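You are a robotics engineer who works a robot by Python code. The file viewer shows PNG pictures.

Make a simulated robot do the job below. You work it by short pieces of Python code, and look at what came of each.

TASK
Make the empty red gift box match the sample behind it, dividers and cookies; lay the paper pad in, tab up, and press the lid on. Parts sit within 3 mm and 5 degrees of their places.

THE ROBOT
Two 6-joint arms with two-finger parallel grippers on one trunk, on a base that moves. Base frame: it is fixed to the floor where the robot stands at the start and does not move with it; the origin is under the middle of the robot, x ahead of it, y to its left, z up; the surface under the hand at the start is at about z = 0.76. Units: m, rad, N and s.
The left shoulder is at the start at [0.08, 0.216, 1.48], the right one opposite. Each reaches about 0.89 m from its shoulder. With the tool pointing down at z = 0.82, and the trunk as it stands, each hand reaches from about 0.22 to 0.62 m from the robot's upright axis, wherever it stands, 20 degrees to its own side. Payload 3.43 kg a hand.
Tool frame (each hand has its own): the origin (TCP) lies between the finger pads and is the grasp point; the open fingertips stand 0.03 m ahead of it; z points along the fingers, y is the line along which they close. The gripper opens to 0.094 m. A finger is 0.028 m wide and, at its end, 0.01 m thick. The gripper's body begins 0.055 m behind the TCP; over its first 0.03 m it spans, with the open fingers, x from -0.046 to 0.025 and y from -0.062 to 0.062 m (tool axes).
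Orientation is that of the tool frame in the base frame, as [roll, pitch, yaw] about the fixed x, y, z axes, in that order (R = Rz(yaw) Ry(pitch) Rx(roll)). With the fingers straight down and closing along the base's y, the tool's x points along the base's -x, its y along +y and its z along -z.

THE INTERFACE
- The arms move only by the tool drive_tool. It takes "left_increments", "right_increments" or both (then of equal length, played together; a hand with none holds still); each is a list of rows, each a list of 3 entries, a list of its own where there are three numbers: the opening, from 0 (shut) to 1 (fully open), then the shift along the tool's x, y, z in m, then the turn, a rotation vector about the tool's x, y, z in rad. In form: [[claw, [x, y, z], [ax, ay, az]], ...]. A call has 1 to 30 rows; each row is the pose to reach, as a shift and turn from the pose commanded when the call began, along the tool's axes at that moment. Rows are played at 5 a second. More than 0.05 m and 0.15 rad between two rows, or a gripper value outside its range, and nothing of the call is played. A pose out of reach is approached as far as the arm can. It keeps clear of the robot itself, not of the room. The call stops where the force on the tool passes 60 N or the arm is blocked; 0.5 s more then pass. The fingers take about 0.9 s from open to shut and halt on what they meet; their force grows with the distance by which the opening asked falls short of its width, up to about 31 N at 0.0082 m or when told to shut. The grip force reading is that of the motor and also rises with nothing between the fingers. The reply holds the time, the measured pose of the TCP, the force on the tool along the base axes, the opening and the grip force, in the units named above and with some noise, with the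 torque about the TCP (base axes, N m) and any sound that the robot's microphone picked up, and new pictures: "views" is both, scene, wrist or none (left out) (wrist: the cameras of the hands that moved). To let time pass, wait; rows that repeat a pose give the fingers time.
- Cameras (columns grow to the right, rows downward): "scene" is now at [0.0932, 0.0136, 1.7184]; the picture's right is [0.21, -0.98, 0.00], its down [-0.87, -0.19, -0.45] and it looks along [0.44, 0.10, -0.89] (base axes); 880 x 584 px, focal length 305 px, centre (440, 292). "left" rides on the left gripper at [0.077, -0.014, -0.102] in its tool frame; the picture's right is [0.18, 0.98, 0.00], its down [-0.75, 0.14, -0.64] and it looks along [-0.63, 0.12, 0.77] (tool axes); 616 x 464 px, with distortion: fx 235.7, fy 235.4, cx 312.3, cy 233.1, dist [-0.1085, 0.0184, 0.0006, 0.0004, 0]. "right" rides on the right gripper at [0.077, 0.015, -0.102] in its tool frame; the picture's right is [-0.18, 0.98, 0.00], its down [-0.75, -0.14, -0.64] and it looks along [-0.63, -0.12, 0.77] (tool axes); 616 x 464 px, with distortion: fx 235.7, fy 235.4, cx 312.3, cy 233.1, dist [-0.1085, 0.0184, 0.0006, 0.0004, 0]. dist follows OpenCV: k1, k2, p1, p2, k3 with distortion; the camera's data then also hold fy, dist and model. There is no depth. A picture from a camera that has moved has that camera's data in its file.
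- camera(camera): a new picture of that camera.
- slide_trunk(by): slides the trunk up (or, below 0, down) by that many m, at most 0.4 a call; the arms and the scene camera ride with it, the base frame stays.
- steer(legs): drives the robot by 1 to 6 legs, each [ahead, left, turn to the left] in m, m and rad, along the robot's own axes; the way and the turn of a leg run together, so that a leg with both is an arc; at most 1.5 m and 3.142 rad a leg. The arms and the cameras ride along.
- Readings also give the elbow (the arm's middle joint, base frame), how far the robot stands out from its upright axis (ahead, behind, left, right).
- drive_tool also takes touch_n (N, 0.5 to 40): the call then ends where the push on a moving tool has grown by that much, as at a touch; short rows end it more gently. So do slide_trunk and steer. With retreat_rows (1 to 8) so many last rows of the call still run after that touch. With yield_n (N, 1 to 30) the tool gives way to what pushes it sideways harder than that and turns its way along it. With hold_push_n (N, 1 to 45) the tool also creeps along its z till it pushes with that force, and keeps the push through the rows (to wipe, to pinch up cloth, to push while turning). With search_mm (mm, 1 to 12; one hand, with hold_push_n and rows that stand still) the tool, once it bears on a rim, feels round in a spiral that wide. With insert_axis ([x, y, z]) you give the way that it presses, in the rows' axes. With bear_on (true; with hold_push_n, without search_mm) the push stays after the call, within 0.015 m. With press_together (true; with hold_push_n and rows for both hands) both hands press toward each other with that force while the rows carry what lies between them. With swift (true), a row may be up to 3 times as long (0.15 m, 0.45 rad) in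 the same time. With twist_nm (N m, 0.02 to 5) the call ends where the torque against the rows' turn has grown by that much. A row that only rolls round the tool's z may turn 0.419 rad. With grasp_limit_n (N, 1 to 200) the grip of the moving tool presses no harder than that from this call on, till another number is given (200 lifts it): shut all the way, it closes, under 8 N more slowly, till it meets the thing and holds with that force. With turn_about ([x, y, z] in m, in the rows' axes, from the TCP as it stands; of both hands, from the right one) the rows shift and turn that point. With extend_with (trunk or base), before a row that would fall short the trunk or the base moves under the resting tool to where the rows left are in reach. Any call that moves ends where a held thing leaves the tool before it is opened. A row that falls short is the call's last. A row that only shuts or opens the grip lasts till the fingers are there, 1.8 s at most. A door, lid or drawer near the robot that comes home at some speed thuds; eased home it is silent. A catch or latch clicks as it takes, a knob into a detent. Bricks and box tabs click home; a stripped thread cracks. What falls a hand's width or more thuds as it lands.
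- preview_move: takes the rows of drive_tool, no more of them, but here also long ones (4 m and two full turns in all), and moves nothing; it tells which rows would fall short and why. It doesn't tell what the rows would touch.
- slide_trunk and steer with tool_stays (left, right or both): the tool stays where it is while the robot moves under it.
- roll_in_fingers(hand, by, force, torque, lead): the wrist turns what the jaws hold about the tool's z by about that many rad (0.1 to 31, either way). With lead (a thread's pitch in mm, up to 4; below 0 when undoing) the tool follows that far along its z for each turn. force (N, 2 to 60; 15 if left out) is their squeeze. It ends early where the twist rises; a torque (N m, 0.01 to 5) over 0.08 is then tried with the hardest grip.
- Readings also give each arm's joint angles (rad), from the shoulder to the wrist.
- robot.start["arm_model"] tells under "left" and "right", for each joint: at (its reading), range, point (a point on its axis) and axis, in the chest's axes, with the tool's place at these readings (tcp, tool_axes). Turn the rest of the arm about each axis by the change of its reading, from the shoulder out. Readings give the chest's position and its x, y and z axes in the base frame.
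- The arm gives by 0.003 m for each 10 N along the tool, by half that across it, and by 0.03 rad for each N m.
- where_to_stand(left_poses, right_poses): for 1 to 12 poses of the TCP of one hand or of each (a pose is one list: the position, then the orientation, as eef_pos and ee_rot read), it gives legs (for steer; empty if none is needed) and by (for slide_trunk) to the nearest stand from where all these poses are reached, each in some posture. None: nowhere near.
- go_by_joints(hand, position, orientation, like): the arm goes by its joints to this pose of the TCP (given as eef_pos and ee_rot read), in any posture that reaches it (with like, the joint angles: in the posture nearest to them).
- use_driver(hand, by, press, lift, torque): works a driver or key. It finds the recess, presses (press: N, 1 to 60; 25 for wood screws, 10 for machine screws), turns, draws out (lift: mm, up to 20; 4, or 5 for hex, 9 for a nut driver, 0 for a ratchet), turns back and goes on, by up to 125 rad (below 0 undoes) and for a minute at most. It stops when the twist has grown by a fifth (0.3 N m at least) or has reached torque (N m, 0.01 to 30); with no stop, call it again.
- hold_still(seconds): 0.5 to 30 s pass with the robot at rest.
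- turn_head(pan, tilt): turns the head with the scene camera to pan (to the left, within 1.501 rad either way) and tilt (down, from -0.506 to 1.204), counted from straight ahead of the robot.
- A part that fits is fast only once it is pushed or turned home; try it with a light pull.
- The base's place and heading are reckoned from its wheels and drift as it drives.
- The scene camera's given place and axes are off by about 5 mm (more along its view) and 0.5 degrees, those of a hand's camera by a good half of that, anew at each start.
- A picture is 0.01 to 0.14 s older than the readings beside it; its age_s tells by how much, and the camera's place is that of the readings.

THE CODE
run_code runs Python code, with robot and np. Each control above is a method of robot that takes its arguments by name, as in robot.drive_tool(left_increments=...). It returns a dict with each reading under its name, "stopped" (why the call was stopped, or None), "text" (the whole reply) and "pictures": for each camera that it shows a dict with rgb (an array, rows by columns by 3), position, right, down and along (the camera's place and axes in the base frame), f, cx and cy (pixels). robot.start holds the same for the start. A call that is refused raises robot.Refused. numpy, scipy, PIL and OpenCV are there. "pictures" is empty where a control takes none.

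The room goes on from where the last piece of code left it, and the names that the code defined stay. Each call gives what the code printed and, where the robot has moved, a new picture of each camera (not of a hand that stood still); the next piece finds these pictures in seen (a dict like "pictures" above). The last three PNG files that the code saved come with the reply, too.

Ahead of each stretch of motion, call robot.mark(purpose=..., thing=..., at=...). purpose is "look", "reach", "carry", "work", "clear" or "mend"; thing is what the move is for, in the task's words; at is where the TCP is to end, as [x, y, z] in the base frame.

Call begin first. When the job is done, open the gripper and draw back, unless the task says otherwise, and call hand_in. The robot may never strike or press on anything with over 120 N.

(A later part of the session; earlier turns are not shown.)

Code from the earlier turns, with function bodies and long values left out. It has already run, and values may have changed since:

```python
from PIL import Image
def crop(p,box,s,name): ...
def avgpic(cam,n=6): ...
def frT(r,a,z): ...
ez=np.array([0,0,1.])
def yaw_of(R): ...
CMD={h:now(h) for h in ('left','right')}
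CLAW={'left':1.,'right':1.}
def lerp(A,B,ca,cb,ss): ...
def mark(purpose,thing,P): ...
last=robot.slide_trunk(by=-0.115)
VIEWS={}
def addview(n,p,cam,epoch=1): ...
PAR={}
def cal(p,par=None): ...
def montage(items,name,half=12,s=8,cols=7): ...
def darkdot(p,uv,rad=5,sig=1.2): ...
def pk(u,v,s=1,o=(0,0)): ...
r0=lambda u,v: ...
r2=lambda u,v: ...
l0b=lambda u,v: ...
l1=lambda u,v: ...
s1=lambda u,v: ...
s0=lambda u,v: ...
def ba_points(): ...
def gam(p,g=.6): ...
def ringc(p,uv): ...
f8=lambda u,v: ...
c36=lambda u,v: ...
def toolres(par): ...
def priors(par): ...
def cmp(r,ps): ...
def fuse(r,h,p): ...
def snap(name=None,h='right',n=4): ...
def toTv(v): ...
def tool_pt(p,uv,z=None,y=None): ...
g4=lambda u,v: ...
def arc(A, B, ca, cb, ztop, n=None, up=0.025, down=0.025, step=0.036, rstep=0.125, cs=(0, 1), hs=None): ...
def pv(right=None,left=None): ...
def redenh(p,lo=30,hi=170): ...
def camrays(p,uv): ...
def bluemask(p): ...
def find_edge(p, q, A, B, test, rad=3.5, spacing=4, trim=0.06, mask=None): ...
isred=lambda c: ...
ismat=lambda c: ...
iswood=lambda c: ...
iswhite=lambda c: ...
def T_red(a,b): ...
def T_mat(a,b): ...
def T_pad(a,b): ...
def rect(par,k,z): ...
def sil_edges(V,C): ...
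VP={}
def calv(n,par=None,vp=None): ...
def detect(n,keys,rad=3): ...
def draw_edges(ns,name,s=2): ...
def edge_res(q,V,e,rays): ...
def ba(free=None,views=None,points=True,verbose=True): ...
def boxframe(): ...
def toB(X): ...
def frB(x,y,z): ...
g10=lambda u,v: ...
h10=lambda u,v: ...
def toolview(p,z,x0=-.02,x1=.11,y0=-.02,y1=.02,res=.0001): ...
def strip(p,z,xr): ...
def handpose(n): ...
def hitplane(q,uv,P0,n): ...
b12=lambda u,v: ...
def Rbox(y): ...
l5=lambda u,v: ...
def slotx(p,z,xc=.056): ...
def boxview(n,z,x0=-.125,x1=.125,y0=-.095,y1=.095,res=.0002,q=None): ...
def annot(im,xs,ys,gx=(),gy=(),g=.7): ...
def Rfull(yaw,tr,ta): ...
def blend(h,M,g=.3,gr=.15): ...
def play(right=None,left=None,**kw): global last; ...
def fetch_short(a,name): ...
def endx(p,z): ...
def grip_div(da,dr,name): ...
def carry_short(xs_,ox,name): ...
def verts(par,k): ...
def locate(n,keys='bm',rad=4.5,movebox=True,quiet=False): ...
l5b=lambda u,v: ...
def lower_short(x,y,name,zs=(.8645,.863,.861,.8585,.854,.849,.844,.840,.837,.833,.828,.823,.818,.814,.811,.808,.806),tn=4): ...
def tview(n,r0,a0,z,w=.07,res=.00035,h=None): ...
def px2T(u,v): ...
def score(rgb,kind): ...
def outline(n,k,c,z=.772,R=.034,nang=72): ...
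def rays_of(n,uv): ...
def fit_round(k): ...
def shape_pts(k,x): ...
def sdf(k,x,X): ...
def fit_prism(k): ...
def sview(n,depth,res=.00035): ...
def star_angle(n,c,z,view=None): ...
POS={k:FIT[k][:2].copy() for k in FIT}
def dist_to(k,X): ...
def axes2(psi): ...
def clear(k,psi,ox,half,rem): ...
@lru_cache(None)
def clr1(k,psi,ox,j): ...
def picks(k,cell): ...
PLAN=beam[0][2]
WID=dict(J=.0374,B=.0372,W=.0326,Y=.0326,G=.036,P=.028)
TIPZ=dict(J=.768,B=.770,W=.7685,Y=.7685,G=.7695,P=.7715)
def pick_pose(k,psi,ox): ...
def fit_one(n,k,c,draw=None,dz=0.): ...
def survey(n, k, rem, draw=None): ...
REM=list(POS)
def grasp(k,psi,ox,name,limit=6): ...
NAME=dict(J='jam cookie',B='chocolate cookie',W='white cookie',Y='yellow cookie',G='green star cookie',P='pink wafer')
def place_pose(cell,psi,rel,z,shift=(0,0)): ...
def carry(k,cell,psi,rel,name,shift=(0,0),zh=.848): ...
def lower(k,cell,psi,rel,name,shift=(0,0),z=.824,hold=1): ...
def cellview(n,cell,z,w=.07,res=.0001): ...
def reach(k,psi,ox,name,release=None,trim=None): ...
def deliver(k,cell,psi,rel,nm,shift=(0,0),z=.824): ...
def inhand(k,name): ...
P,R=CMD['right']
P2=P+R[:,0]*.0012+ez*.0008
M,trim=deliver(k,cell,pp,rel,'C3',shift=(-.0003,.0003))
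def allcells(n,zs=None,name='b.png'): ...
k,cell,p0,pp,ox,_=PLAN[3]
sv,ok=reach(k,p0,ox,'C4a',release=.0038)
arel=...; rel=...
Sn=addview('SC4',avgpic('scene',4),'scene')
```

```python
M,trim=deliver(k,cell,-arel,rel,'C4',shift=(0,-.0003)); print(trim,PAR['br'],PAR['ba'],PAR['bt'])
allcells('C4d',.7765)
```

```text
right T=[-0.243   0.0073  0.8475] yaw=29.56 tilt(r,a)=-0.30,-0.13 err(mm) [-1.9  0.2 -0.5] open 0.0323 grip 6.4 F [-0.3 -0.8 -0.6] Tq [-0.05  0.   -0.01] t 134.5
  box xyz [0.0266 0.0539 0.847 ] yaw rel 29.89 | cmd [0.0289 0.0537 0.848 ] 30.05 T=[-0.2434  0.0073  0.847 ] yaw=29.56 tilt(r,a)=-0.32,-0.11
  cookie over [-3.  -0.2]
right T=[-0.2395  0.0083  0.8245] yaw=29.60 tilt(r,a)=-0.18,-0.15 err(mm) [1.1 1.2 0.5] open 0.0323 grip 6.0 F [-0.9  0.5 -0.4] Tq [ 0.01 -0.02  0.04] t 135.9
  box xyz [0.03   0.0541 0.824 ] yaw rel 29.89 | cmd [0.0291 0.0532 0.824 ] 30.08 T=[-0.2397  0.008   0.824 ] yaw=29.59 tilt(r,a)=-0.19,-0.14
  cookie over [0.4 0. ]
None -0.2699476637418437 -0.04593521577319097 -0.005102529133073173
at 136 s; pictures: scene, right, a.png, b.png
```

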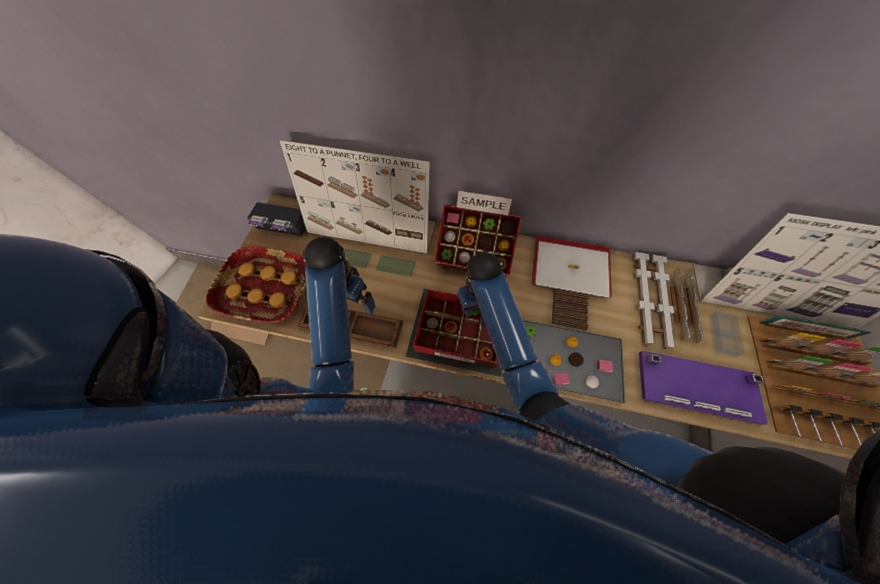

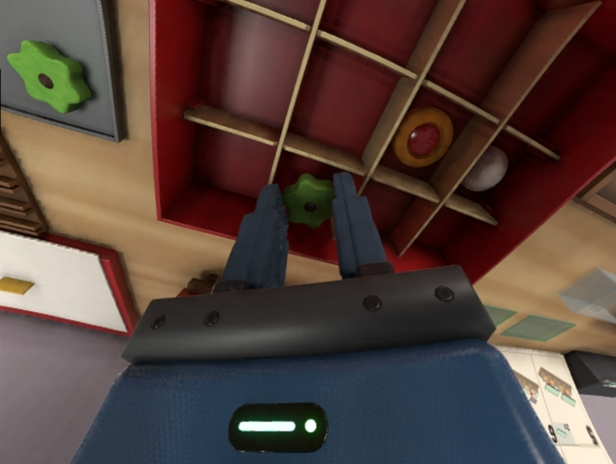

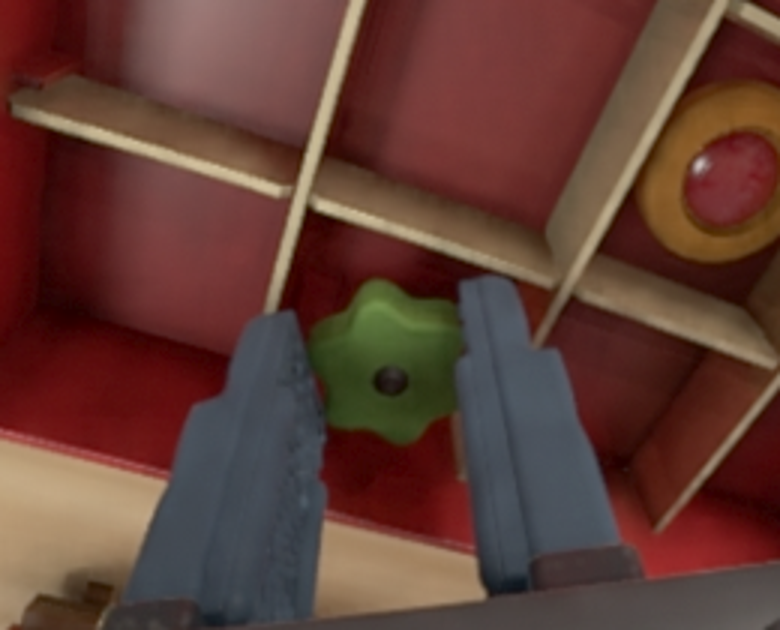

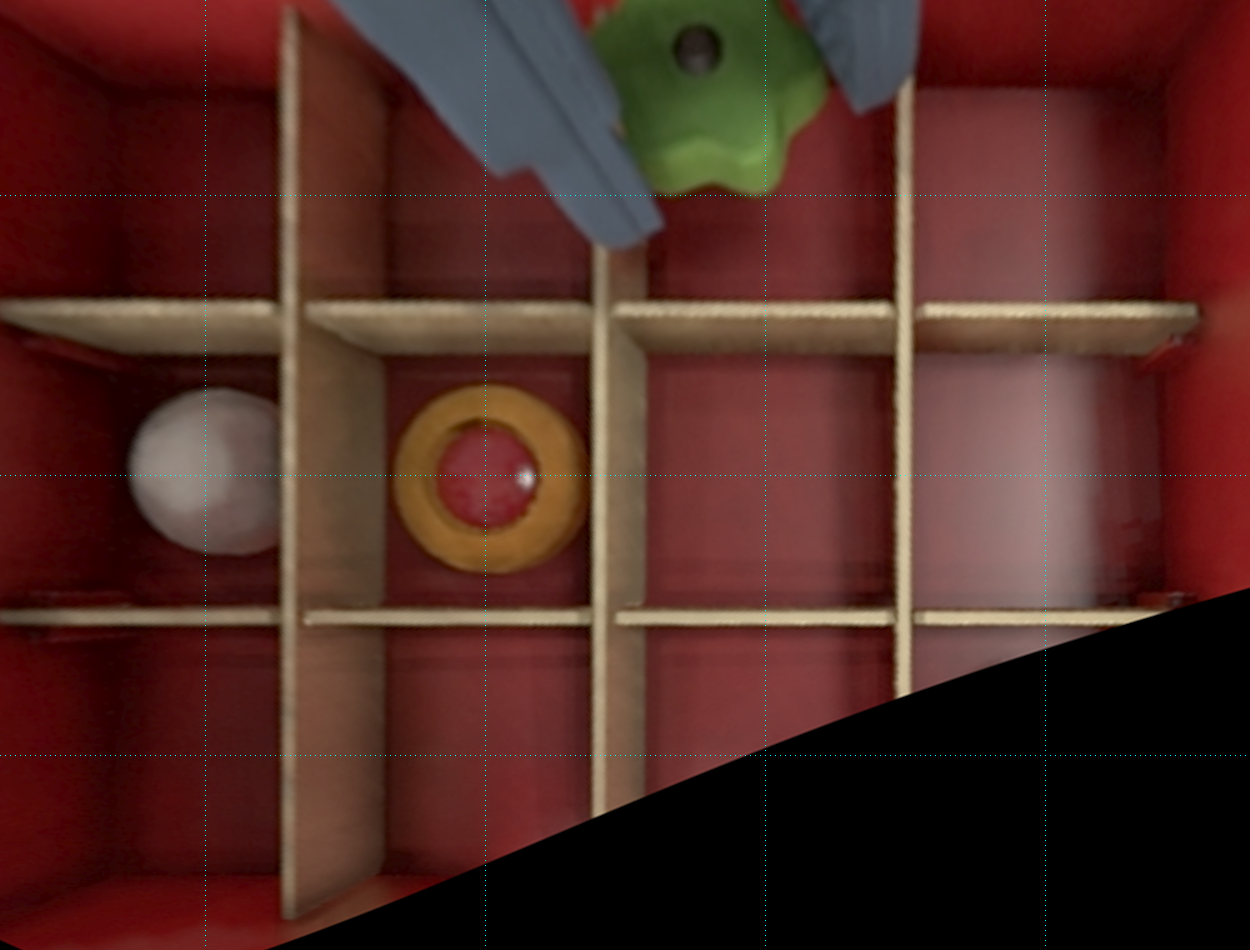

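```python
def step(i,release,trim,shift=(0,0),ox_=None):
    global k,cell,rel,arel,M
    k,cell,p0,pp,ox,_=PLAN[i]; nm='C%d'%(i+1); ox=ox if ox_ is None else ox_
    sv,ok=reach(k,p0,ox,nm+'a',release=release,trim=trim)
    if not ok: return 'look'
    POS[k]=(POS[k]+sv[0])/2; rel,arel=grasp(k,p0,ox,nm+'c')
    if last['stopped'] is not None or abs(last['right_opening']-WID[k[0]])>.003 or abs(rel[0]-ox)>.003: print('CHECK grasp'); return 'grasp'
    out=deliver(k,cell,pp,rel,nm,shift)
    if out is None: return 'carry'
    M=out[0]; return out[1]
trim=step(4,.004,None); print(trim); allcells('C5d',.7785)
```

```text
right T=[ 0.0448 -0.0195  0.82  ] yaw=15.23 tilt(r,a)=0.10,-0.09 err(mm) [-0.   0.6 -2. ] open 0.044 grip 0.1 F [-0.1 -0.4  0.3] Tq [ 0.01  0.02 -0.01] t 139.3
Y1 view off [-0.7  0.8] n 3 | found - known [-0.4 -0.7] ang 0.0 pts 72 mad 0.23 | in tool x,y [0.2 1.2]
ok
right T=[ 0.0461 -0.0189  0.798 ] yaw=15.26 tilt(r,a)=0.18,-0.05 err(mm) [ 1.5  1.5 -0.5] open 0.031 grip 5.8 F [ 0.1 -0.5  0. ] Tq [ 0.01 -0.01 -0.01] t 141.9
in hand x,y [0.6 0.7] ang 0.0 (rel. to closing axis -15.3) pts 46 mad 0.21
right T=[-0.2951  0.01    0.8493] yaw=9.67 tilt(r,a)=-0.03,0.08 err(mm) [ 2.4 -0.8  1.3] open 0.031 grip 6.3 F [-0.7 -0.4  0.3] Tq [-0.01  0.04 -0.01] t 145.2
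  box xyz [-0.0257  0.0562  0.8498] yaw rel 10.00 | cmd [-0.028   0.0569  0.848 ] 10.03 T=[-0.2952  0.0102  0.8498] yaw=9.68 tilt(r,a)=-0.05,0.08
  cookie over [ 2.1 -0.3]
right T=[-0.2988  0.009   0.8242] yaw=9.71 tilt(r,a)=-0.12,0.09 err(mm) [-1.5 -1.6  0.2] open 0.031 grip 6.3 F [ 0.5 -0.4  0.7] Tq [-0.01 -0.01  0.  ] t 146.6
  box xyz [-0.0288  0.0549  0.8245] yaw rel 10.05 | cmd [-0.0275  0.0565  0.824 ] 10.02 T=[-0.2987  0.009   0.8245] yaw=9.71 tilt(r,a)=-0.13,0.11
  cookie over [-1.1 -1.6]
[ 0.0007 -0.001   0.    ]
at 147 s; pictures: scene, right, a.png, b.png
```

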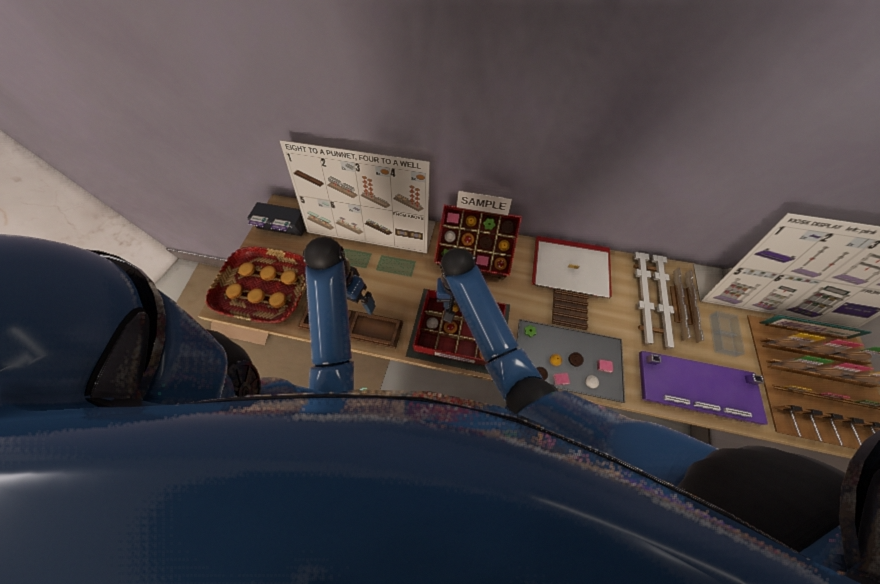

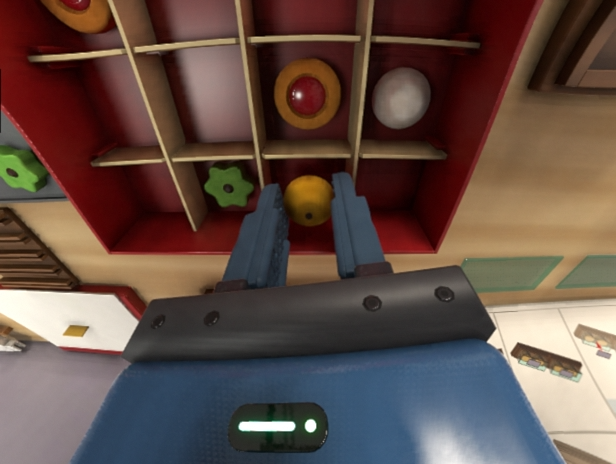

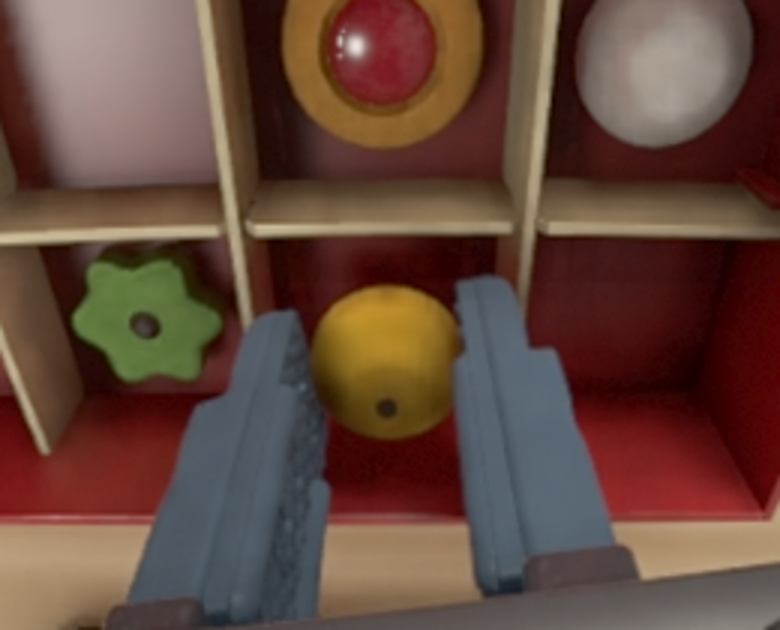

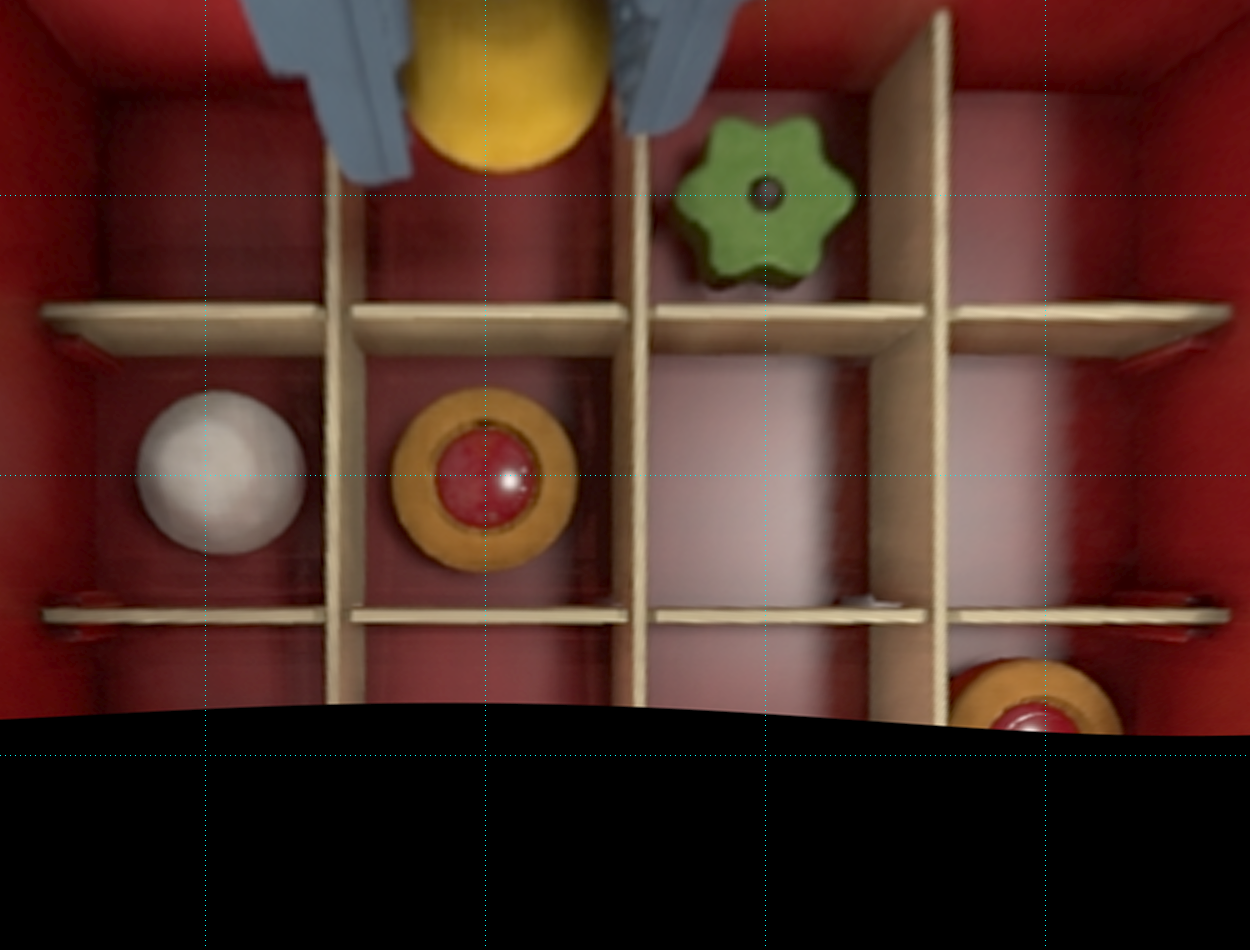

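```python
def reach(k,psi,ox,name,release=None,trim=None,away=None):
    G=pick_pose(k,psi,ox); A=(G[0]+ez*(.822-G[0][2]),G[1]); cl=(WID[k[0]]+.012)/.094
    P,R=CMD['right']; rows=[]; c0=CLAW['right']
    if release is not None:
        if trim is not None: P=P+trim; rows+=[(P,R,0),(P,R,0)]
        c0=(last['right_opening']+release)/.094; rows+=[(P,R,c0)]
    if away is not None: P=P+away+ez*.006; rows+=[(P,R,c0)]
    rows+=arc((P,R),A,c0,cl,.858,up=.853-P[2] if P[2]<.85 else 0,down=.008,cs=(.3,.7))
    assert pv(rows)
    mark('reach',NAME[k[0]],G[0]); play(rows)
    snap(name); sv=survey(name,k,REM,'a.png')
    ok=sv is not None and last['stopped'] is None and np.linalg.norm(sv[0]-POS[k])<.0025 and sv[3]>30 and sv[4]<.6
    print('ok' if ok else 'CHECK'); return sv,ok
k,cell,p0,pp,ox,_=PLAN[5]; ox=.0068; WID['G']=.0346
sv,ok=reach(k,p0,ox,'C6a',release=.005,trim=trim)
if ok:
    POS[k]=(POS[k]+sv[0])/2; rel,arel=grasp(k,p0,ox,'C6c')
```

```text
right T=[-0.072  -0.0044  0.8232] yaw=-3.05 tilt(r,a)=-0.04,-0.15 err(mm) [-0.5 -0.4  1.2] open 0.0467 grip 0.1 F [-0.5 -0.4 -0.5] Tq [-0.03  0.01 -0.01] t 149.9
G2 view off [0.5 0.3] n 2 | found - known [-0.4 -0.4] ang 41.2 pts 72 mad 0.31 | in tool x,y [ 6.4 -0.6]
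ok
right T=[-0.0711 -0.0057  0.8001] yaw=-3.05 tilt(r,a)=-0.15,0.19 err(mm) [ 0.6 -1.4 -0.2] open 0.0345 grip 7.9 F [-0.3 -0.6  0.6] Tq [0.   0.   0.01] t 152.6
in hand x,y [6.1 0.5] ang 39.1 (rel. to closing axis 42.2) pts 53 mad 0.32
at 153 s; pictures: scene, right, a.png
```

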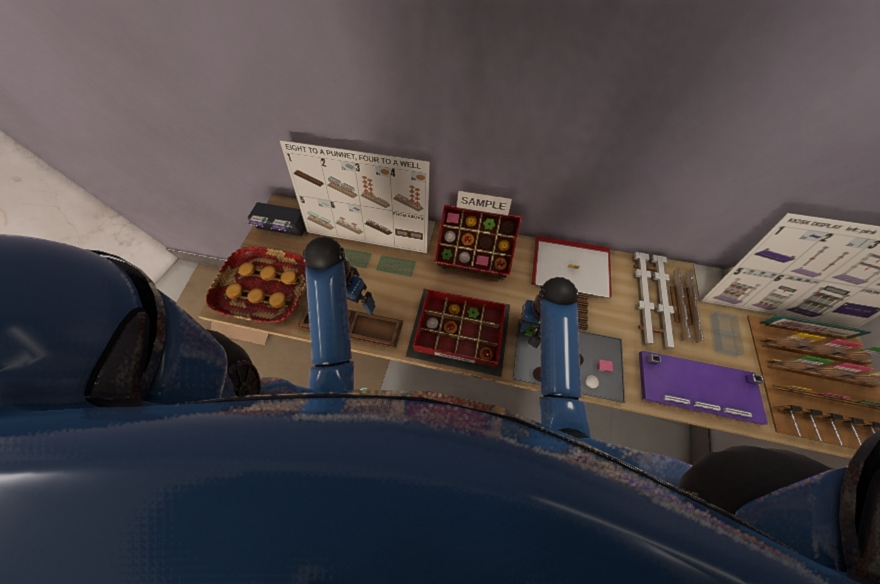

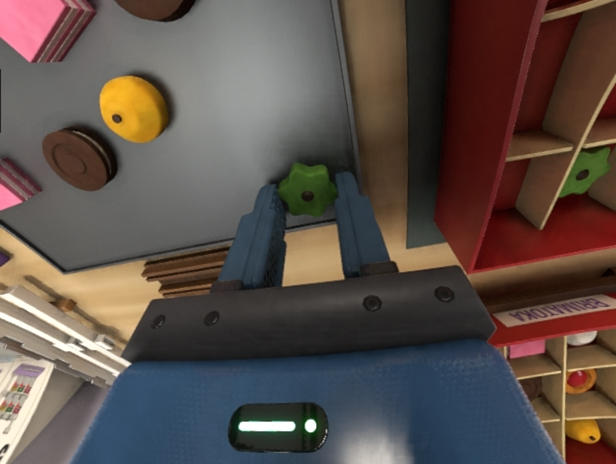

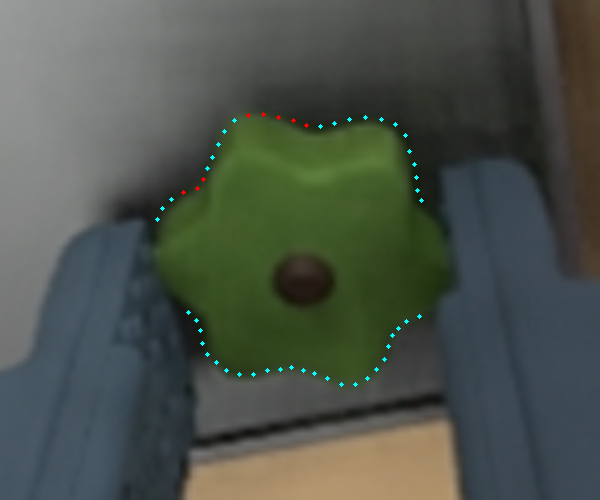

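```python
rel=np.array([rel[0],.0004,0]); sh=(.0012,.0008)
M=carry(k,cell,-43.5,rel,'C6d',sh)
def star_in_hand(n,ztool):
    im,xs,ys=toolview(VIEWS[n],ztool,x0=rel[0]-.025,x1=rel[0]+.025,y0=-.025,y1=.025,res=.0001); return im
zs_=VIEWS['C6c']['P'][2]-.7758
Image.fromarray(gam({'rgb':np.hstack([star_in_hand('C6c',zs_),star_in_hand('C6d',zs_)])},.7)['rgb']).save('a.png')
```

```text
right T=[-0.3492 -0.0954  0.8478] yaw=-43.68 tilt(r,a)=0.00,0.11 err(mm) [-0.3  1.3 -0.2] open 0.0345 grip 7.2 F [ 0.4 -0.   0.2] Tq [0.01 0.01 0.04] t 155.7
  box xyz [-0.0804 -0.051   0.8497] yaw rel -43.57 | cmd [-0.0794 -0.0516  0.848 ] -43.73 T=[-0.3498 -0.0962  0.8497] yaw=-43.68 tilt(r,a)=0.02,0.09
  cookie over [-0.9  0.9]
at 156 s; pictures: scene, right, a.png
```

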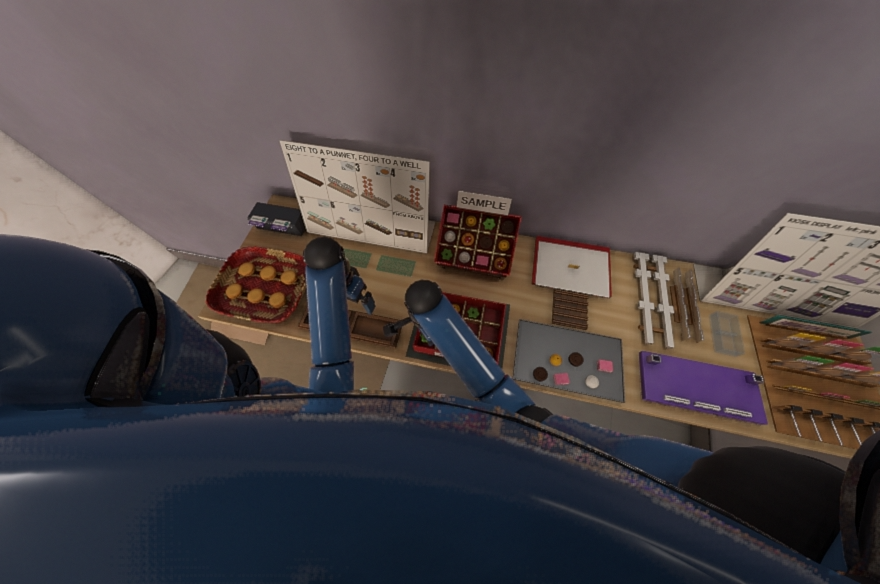

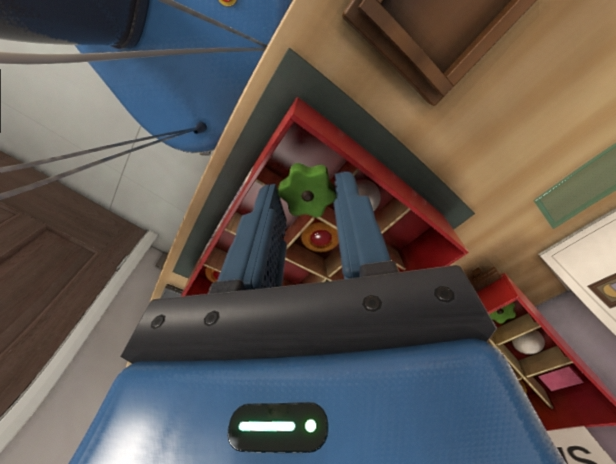

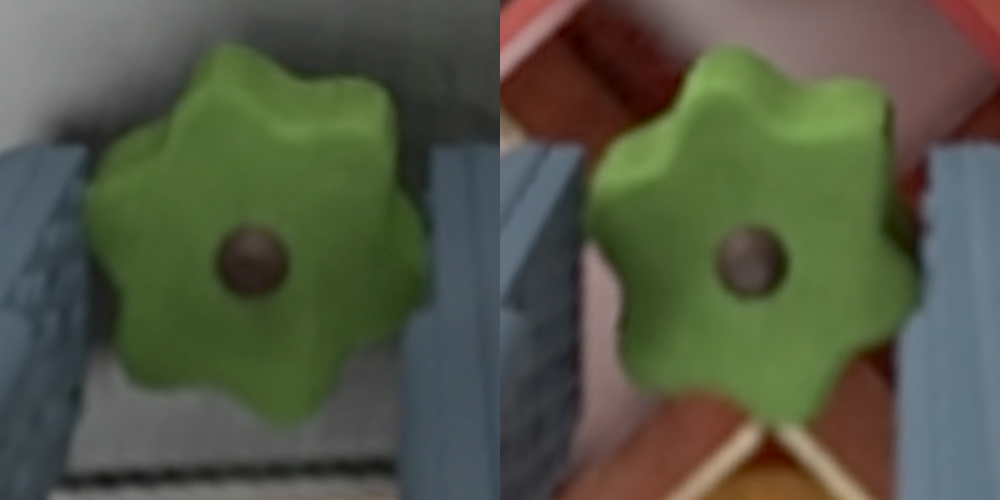

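```python
print(PAR['br'],PAR['ba'],PAR['bt'])
M=locate('C6d'); print(PAR['br'],PAR['ba'],PAR['bt'])
draw_edges(['C6d','C5d'],'a.png',1.2)
Lq=snap('LC6','left',4); locate('LC6'); print(PAR['br'],PAR['ba'],PAR['bt'])
M=locate('C6d'); print(PAR['br'],PAR['ba'],PAR['bt'])
```

```text
-0.2693284081724567 -0.045287161364112885 -0.00200715406046521
C6d adj [-0.4  0.9  2.3 -0.1  0.4  0.1  0.1  0.1  0.7] b45[44]:-0.0/0.8 b15[4]:0.2/0.3 b37[10]:-0.4/0.4 b47[42]:-0.3/0.3 m01[55]:-0.0/0.2 m03[55]:0.0/0.1
  box xyz [-0.0805 -0.051   0.8501] yaw rel -43.60 | cmd [-0.0795 -0.0516  0.848 ] -43.77 T=[-0.3498 -0.0961  0.8501] yaw=-43.67 tilt(r,a)=0.01,0.09
-0.26927459487396493 -0.04521803169324515 -0.0012974147967218322
LC6 adj [-0.1 -0.3 -0.3 -0.   0.4  0.5 -0.6 -1.  -2.5] b23[30]:0.1/0.3 b45[21]:0.0/0.2 b47[36]:-0.0/0.2 m01[23]:-0.0/0.2 m03[39]:0.0/0.1
  box xyz [-0.292  -0.0135  0.884 ] yaw rel -11.46 | cmd [-0.292  -0.0135  0.8848] -11.49 T=[-0.562  -0.0586  0.884 ] yaw=-11.68 tilt(r,a)=0.22,0.20
-0.2699002137671392 -0.04621907725696061 -0.003815511608686653
C6d adj [-0.4  0.9  2.  -0.1  0.3 -0.   0.6  0.9  2.1] b45[43]:-0.0/0.8 b15[4]:0.2/0.3 b37[10]:-0.5/0.5 b47[42]:-0.3/0.3 m01[55]:0.0/0.2 m03[55]:0.0/0.1
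  box xyz [-0.0804 -0.051   0.8499] yaw rel -43.58 | cmd [-0.0794 -0.0516  0.848 ] -43.75 T=[-0.3498 -0.0962  0.8499] yaw=-43.68 tilt(r,a)=0.02,0.09
-0.2693111661442897 -0.045286478208147594 -0.0017110788282041064
at 156 s; pictures: a.png
```

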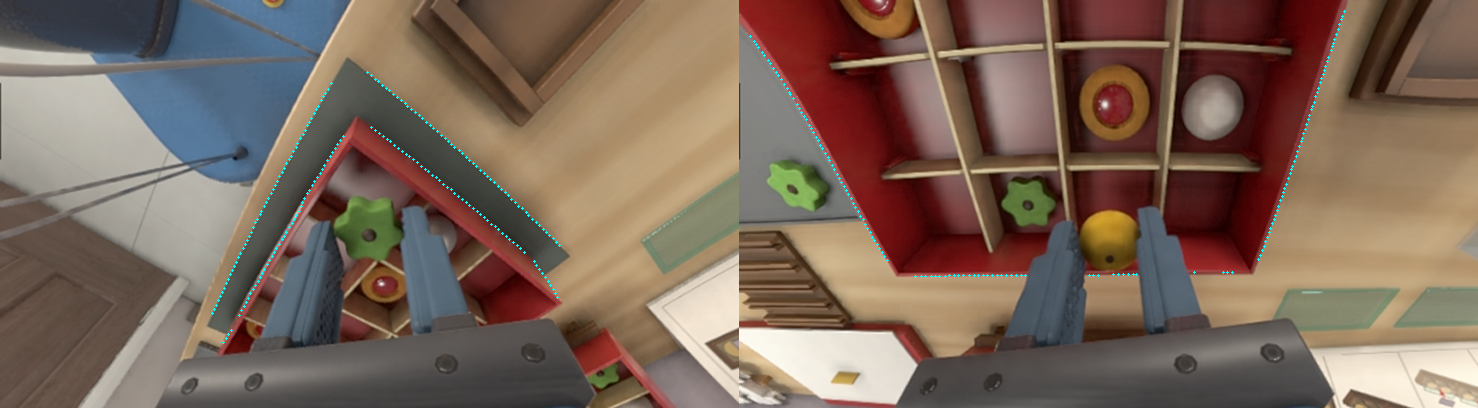

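```python
PAR.update(br=-.2699,ba=-.0461,bt=-.0042); VP['C6d']=np.zeros(6)
im,xs,ys=boxview('C6d',PAR['bz1'],x0=-.125,x1=-.03,y0=-.095,y1=0,res=.0001)
Image.fromarray(annot(im,xs,ys,(-.1148,-.1115),(-.0864,-.0832),.8)).save('a.png')
print(toB(VIEWS['C6d']['P']),toB(CMD['right'][0]))
```

```text
[-0.0791 -0.0496  0.8478] [-0.0787 -0.051   0.848 ]
at 156 s; pictures: a.png
```

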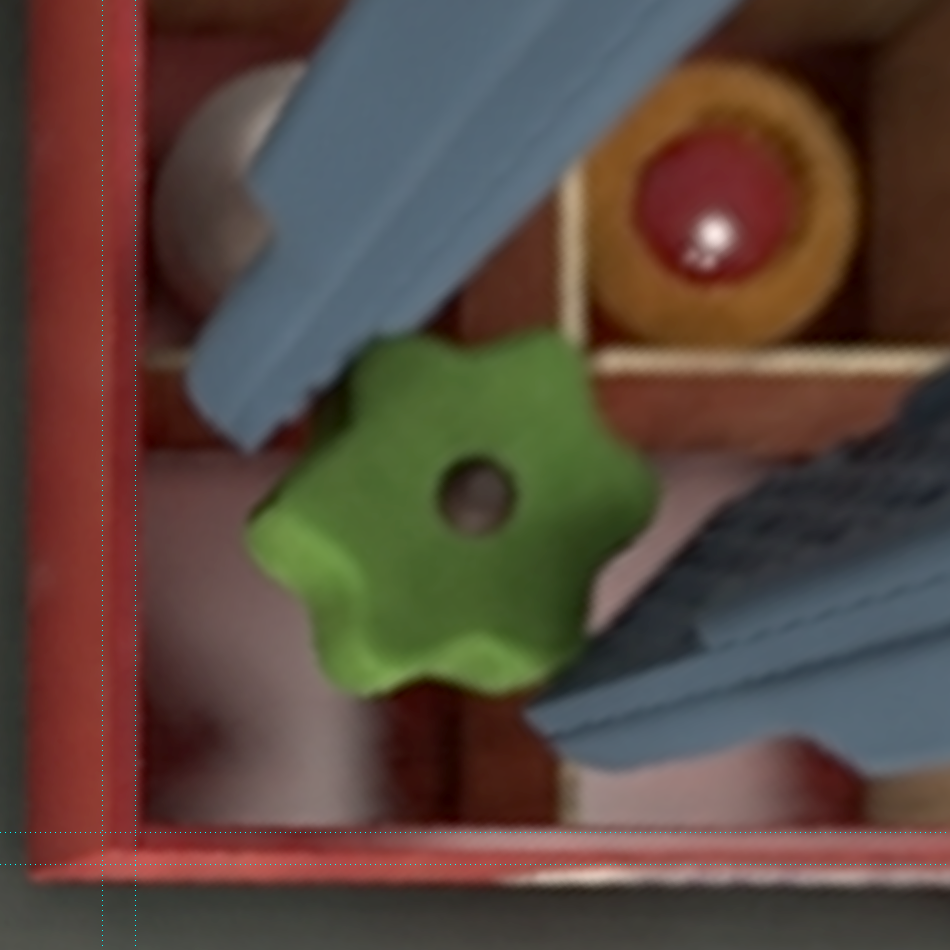

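```python
rel=np.array([.0057,.0001,0]); blend('right',(frB(-.0797,-.0501,.8478),VIEWS['C6d']['R']),.3)
Q=place_pose(cell,-43.5,rel,.824,sh)
play([(Q[0]+ez*d,Q[1],0) for d in (.021,.017,.012,.007,.003,0,0)],touch_n=2.5)
v=snap('C6e'); VP['C6e']=np.zeros(6); print(toB(v['P']),toB(Q[0]))
im,xs,ys=boxview('C6e',PAR['bz1'],x0=-.125,x1=-.03,y0=-.095,y1=0,res=.0001)
Image.fromarray(annot(im,xs,ys,(-.1148,-.1113),(-.0864,-.0832),.6)).save('a.png')
```

```text
right T=[-0.3492 -0.0953  0.8236] yaw=-43.58 tilt(r,a)=-0.07,0.09 err(mm) [-0.3  1.6 -0.4] open 0.0342 grip 7.7 F [-0.8  0.9  0.2] Tq [0.02 0.03 0.  ] t 157.4
[-0.0791 -0.0496  0.8236] [-0.0788 -0.0511  0.824 ]
at 157 s; pictures: scene, right, a.png
```

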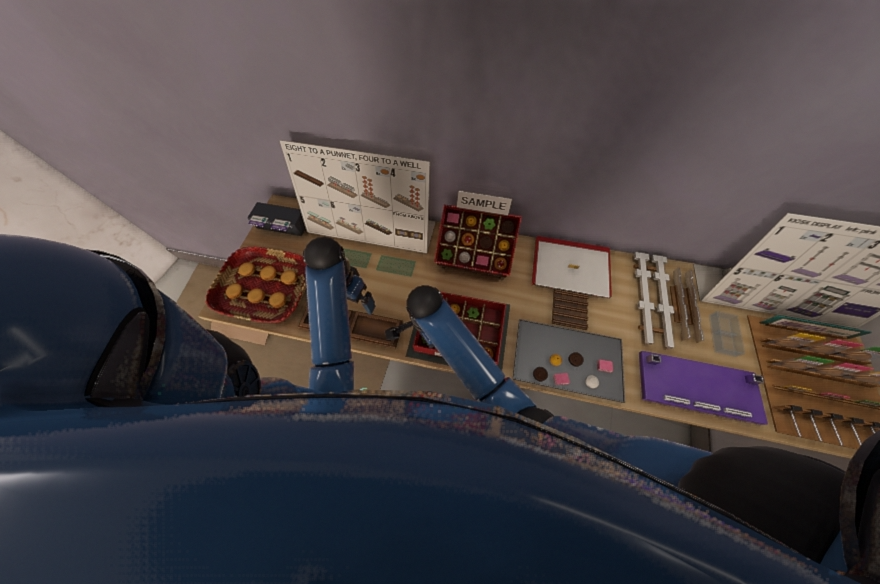

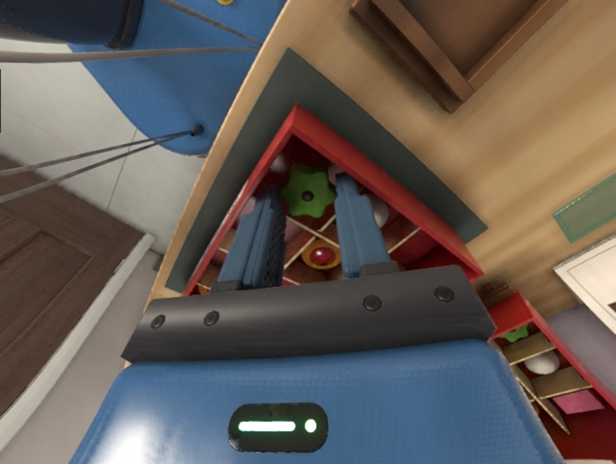

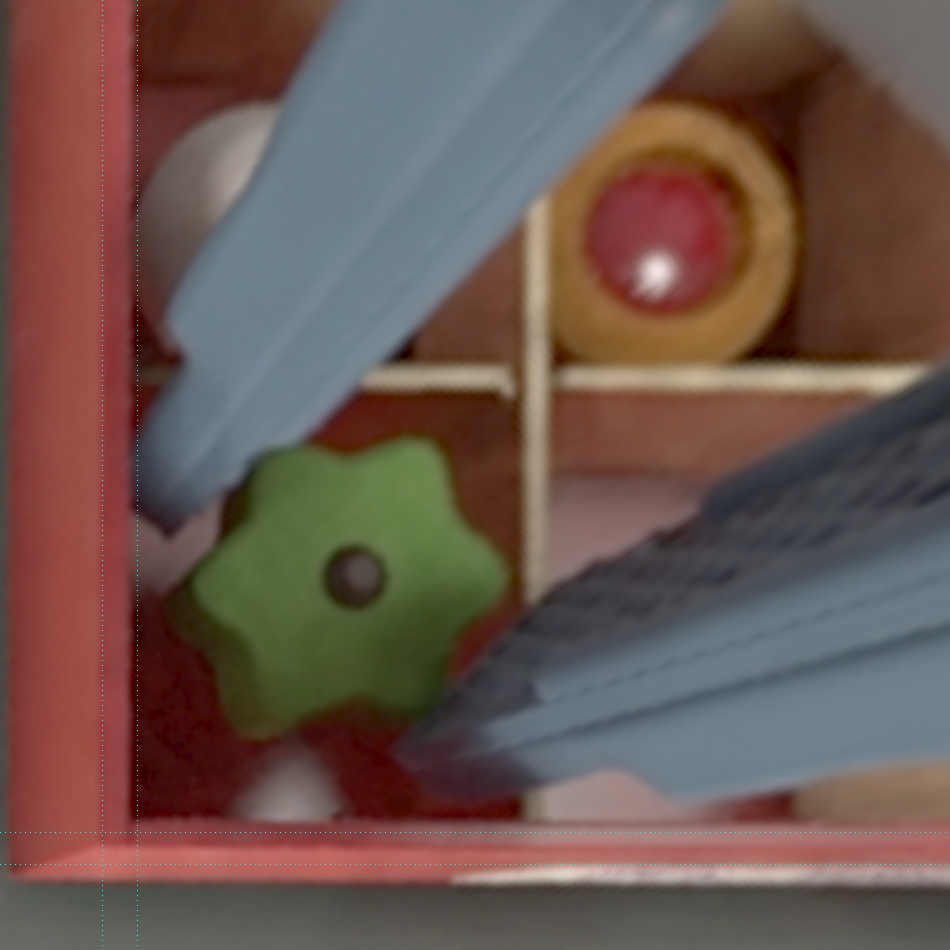

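```python
REM.remove(k); blend('right',(frB(-.0785,-.0508,.8236),v['R']),.4)
k,cell,p0,pp,ox,_=PLAN[6]; ox=-.0088; TIPZ['B']=.7703; WID['B']=.0365
o,u,w=boxframe()
sv,ok=reach(k,p0,ox,'C7a',release=.0035,away=(u+w)*.002)
if ok:
    POS[k]=(POS[k]+sv[0])/2; rel,arel=grasp(k,p0,ox,'C7c')
Sn=addview('SC7',avgpic('scene',4),'scene'); crop(gam(Sn,.7),(405,280,525,375),8,'b.png')
```

```text
right T=[-0.0414 -0.1358  0.8221] yaw=-44.96 tilt(r,a)=-0.09,-0.20 err(mm) [ 0.6 -2.   0.1] open 0.0483 grip 0.1 F [ 0.  -0.6 -1. ] Tq [ 0.01  0.01 -0.01] t 161.2
B2 view off [0.3 0.7] n 1 | found - known [-0.5 -0.1] ang 0.0 pts 72 mad 0.07 | in tool x,y [-10.2   2.5]
ok
right T=[-0.0422 -0.1339  0.8006] yaw=-45.00 tilt(r,a)=-0.06,-0.32 err(mm) [ 0.1 -0.   0.3] open 0.037 grip 8.0 F [-0.3  0.6  0.9] Tq [0. 0. 0.] t 164.1
in hand x,y [-8.8  0.1] ang 0.0 (rel. to closing axis 45.0) pts 46 mad 0.23
at 164 s; pictures: scene, right, a.png, b.png
```

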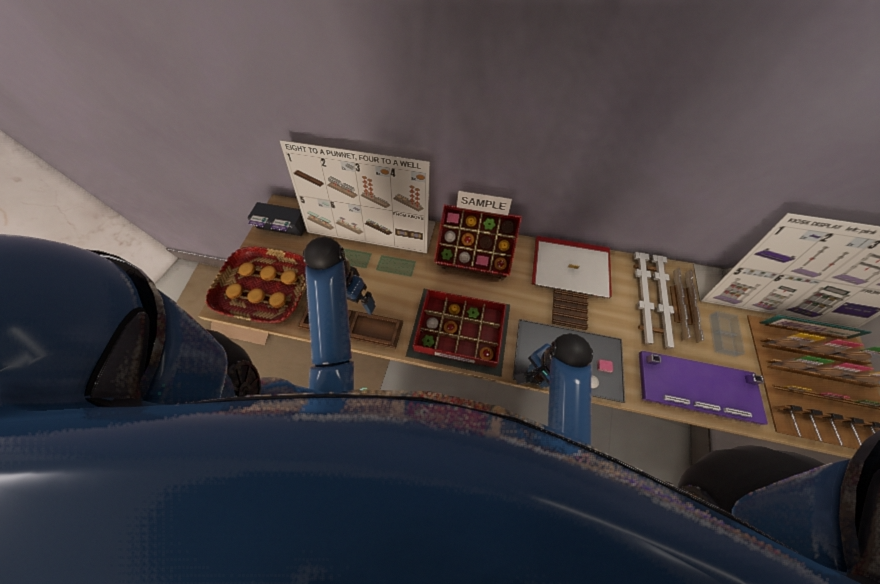

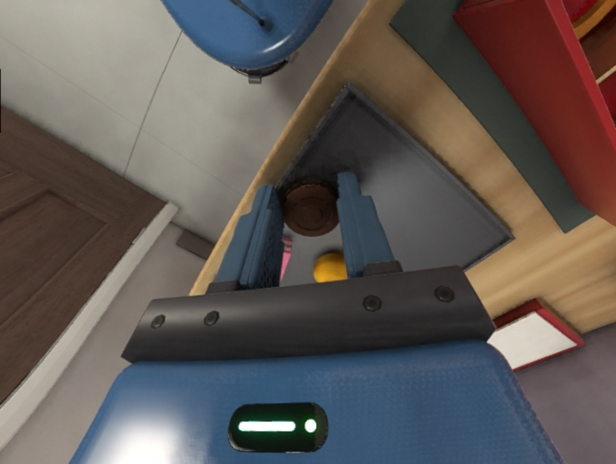

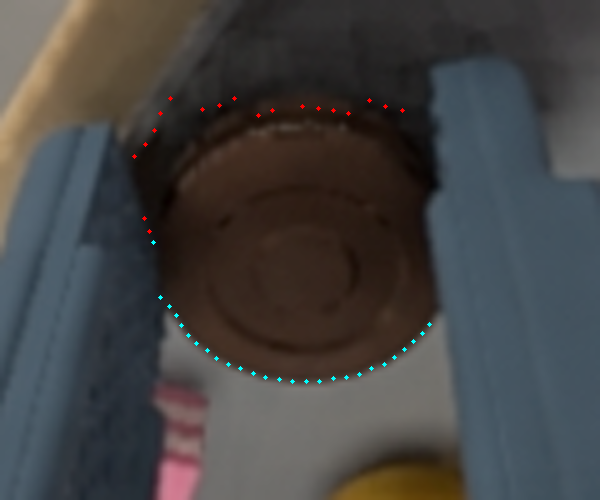

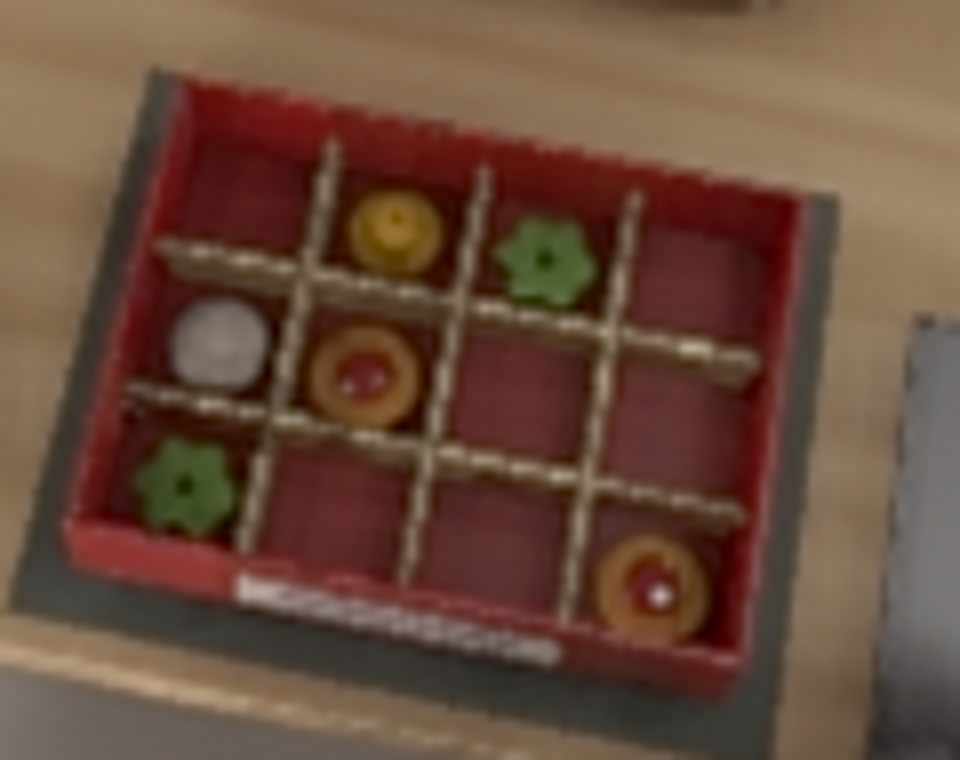

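```python
M,trim=deliver(k,cell,pp,rel,'C7',shift=(-.0007,-.0007)); print(trim,PAR['br'],PAR['ba'],PAR['bt'])
allcells('C7d',.7785)
```

```text
right T=[-0.1923  0.0027  0.8487] yaw=-44.99 tilt(r,a)=-0.04,-0.06 err(mm) [0.  0.2 0.7] open 0.037 grip 8.2 F [ 0.7 -0.1  0.5] Tq [0. 0. 0.] t 166.6
  box xyz [0.0771 0.049  0.8488] yaw rel -44.48 | cmd [0.0771 0.049  0.848 ] -44.75 T=[-0.1923  0.0025  0.8488] yaw=-44.96 tilt(r,a)=-0.03,-0.07
  cookie over [-1.  -0.5]
right T=[-0.1921  0.0014  0.8246] yaw=-45.44 tilt(r,a)=-0.01,-0.08 err(mm) [ 0.1 -1.   0.6] open 0.037 grip 7.4 F [ 0.1  0.6 -0.3] Tq [0.01 0.   0.01] t 168.2
  box xyz [0.0772 0.048  0.8242] yaw rel -44.94 | cmd [0.0772 0.049  0.824 ] -44.99 T=[-0.1921  0.0015  0.8242] yaw=-45.44 tilt(r,a)=-0.01,-0.08
  cookie over [-0.9 -1.6]
None -0.26973760675020586 -0.045881044420223616 -0.008640718028320206
at 168 s; pictures: scene, right, a.png, b.png
```

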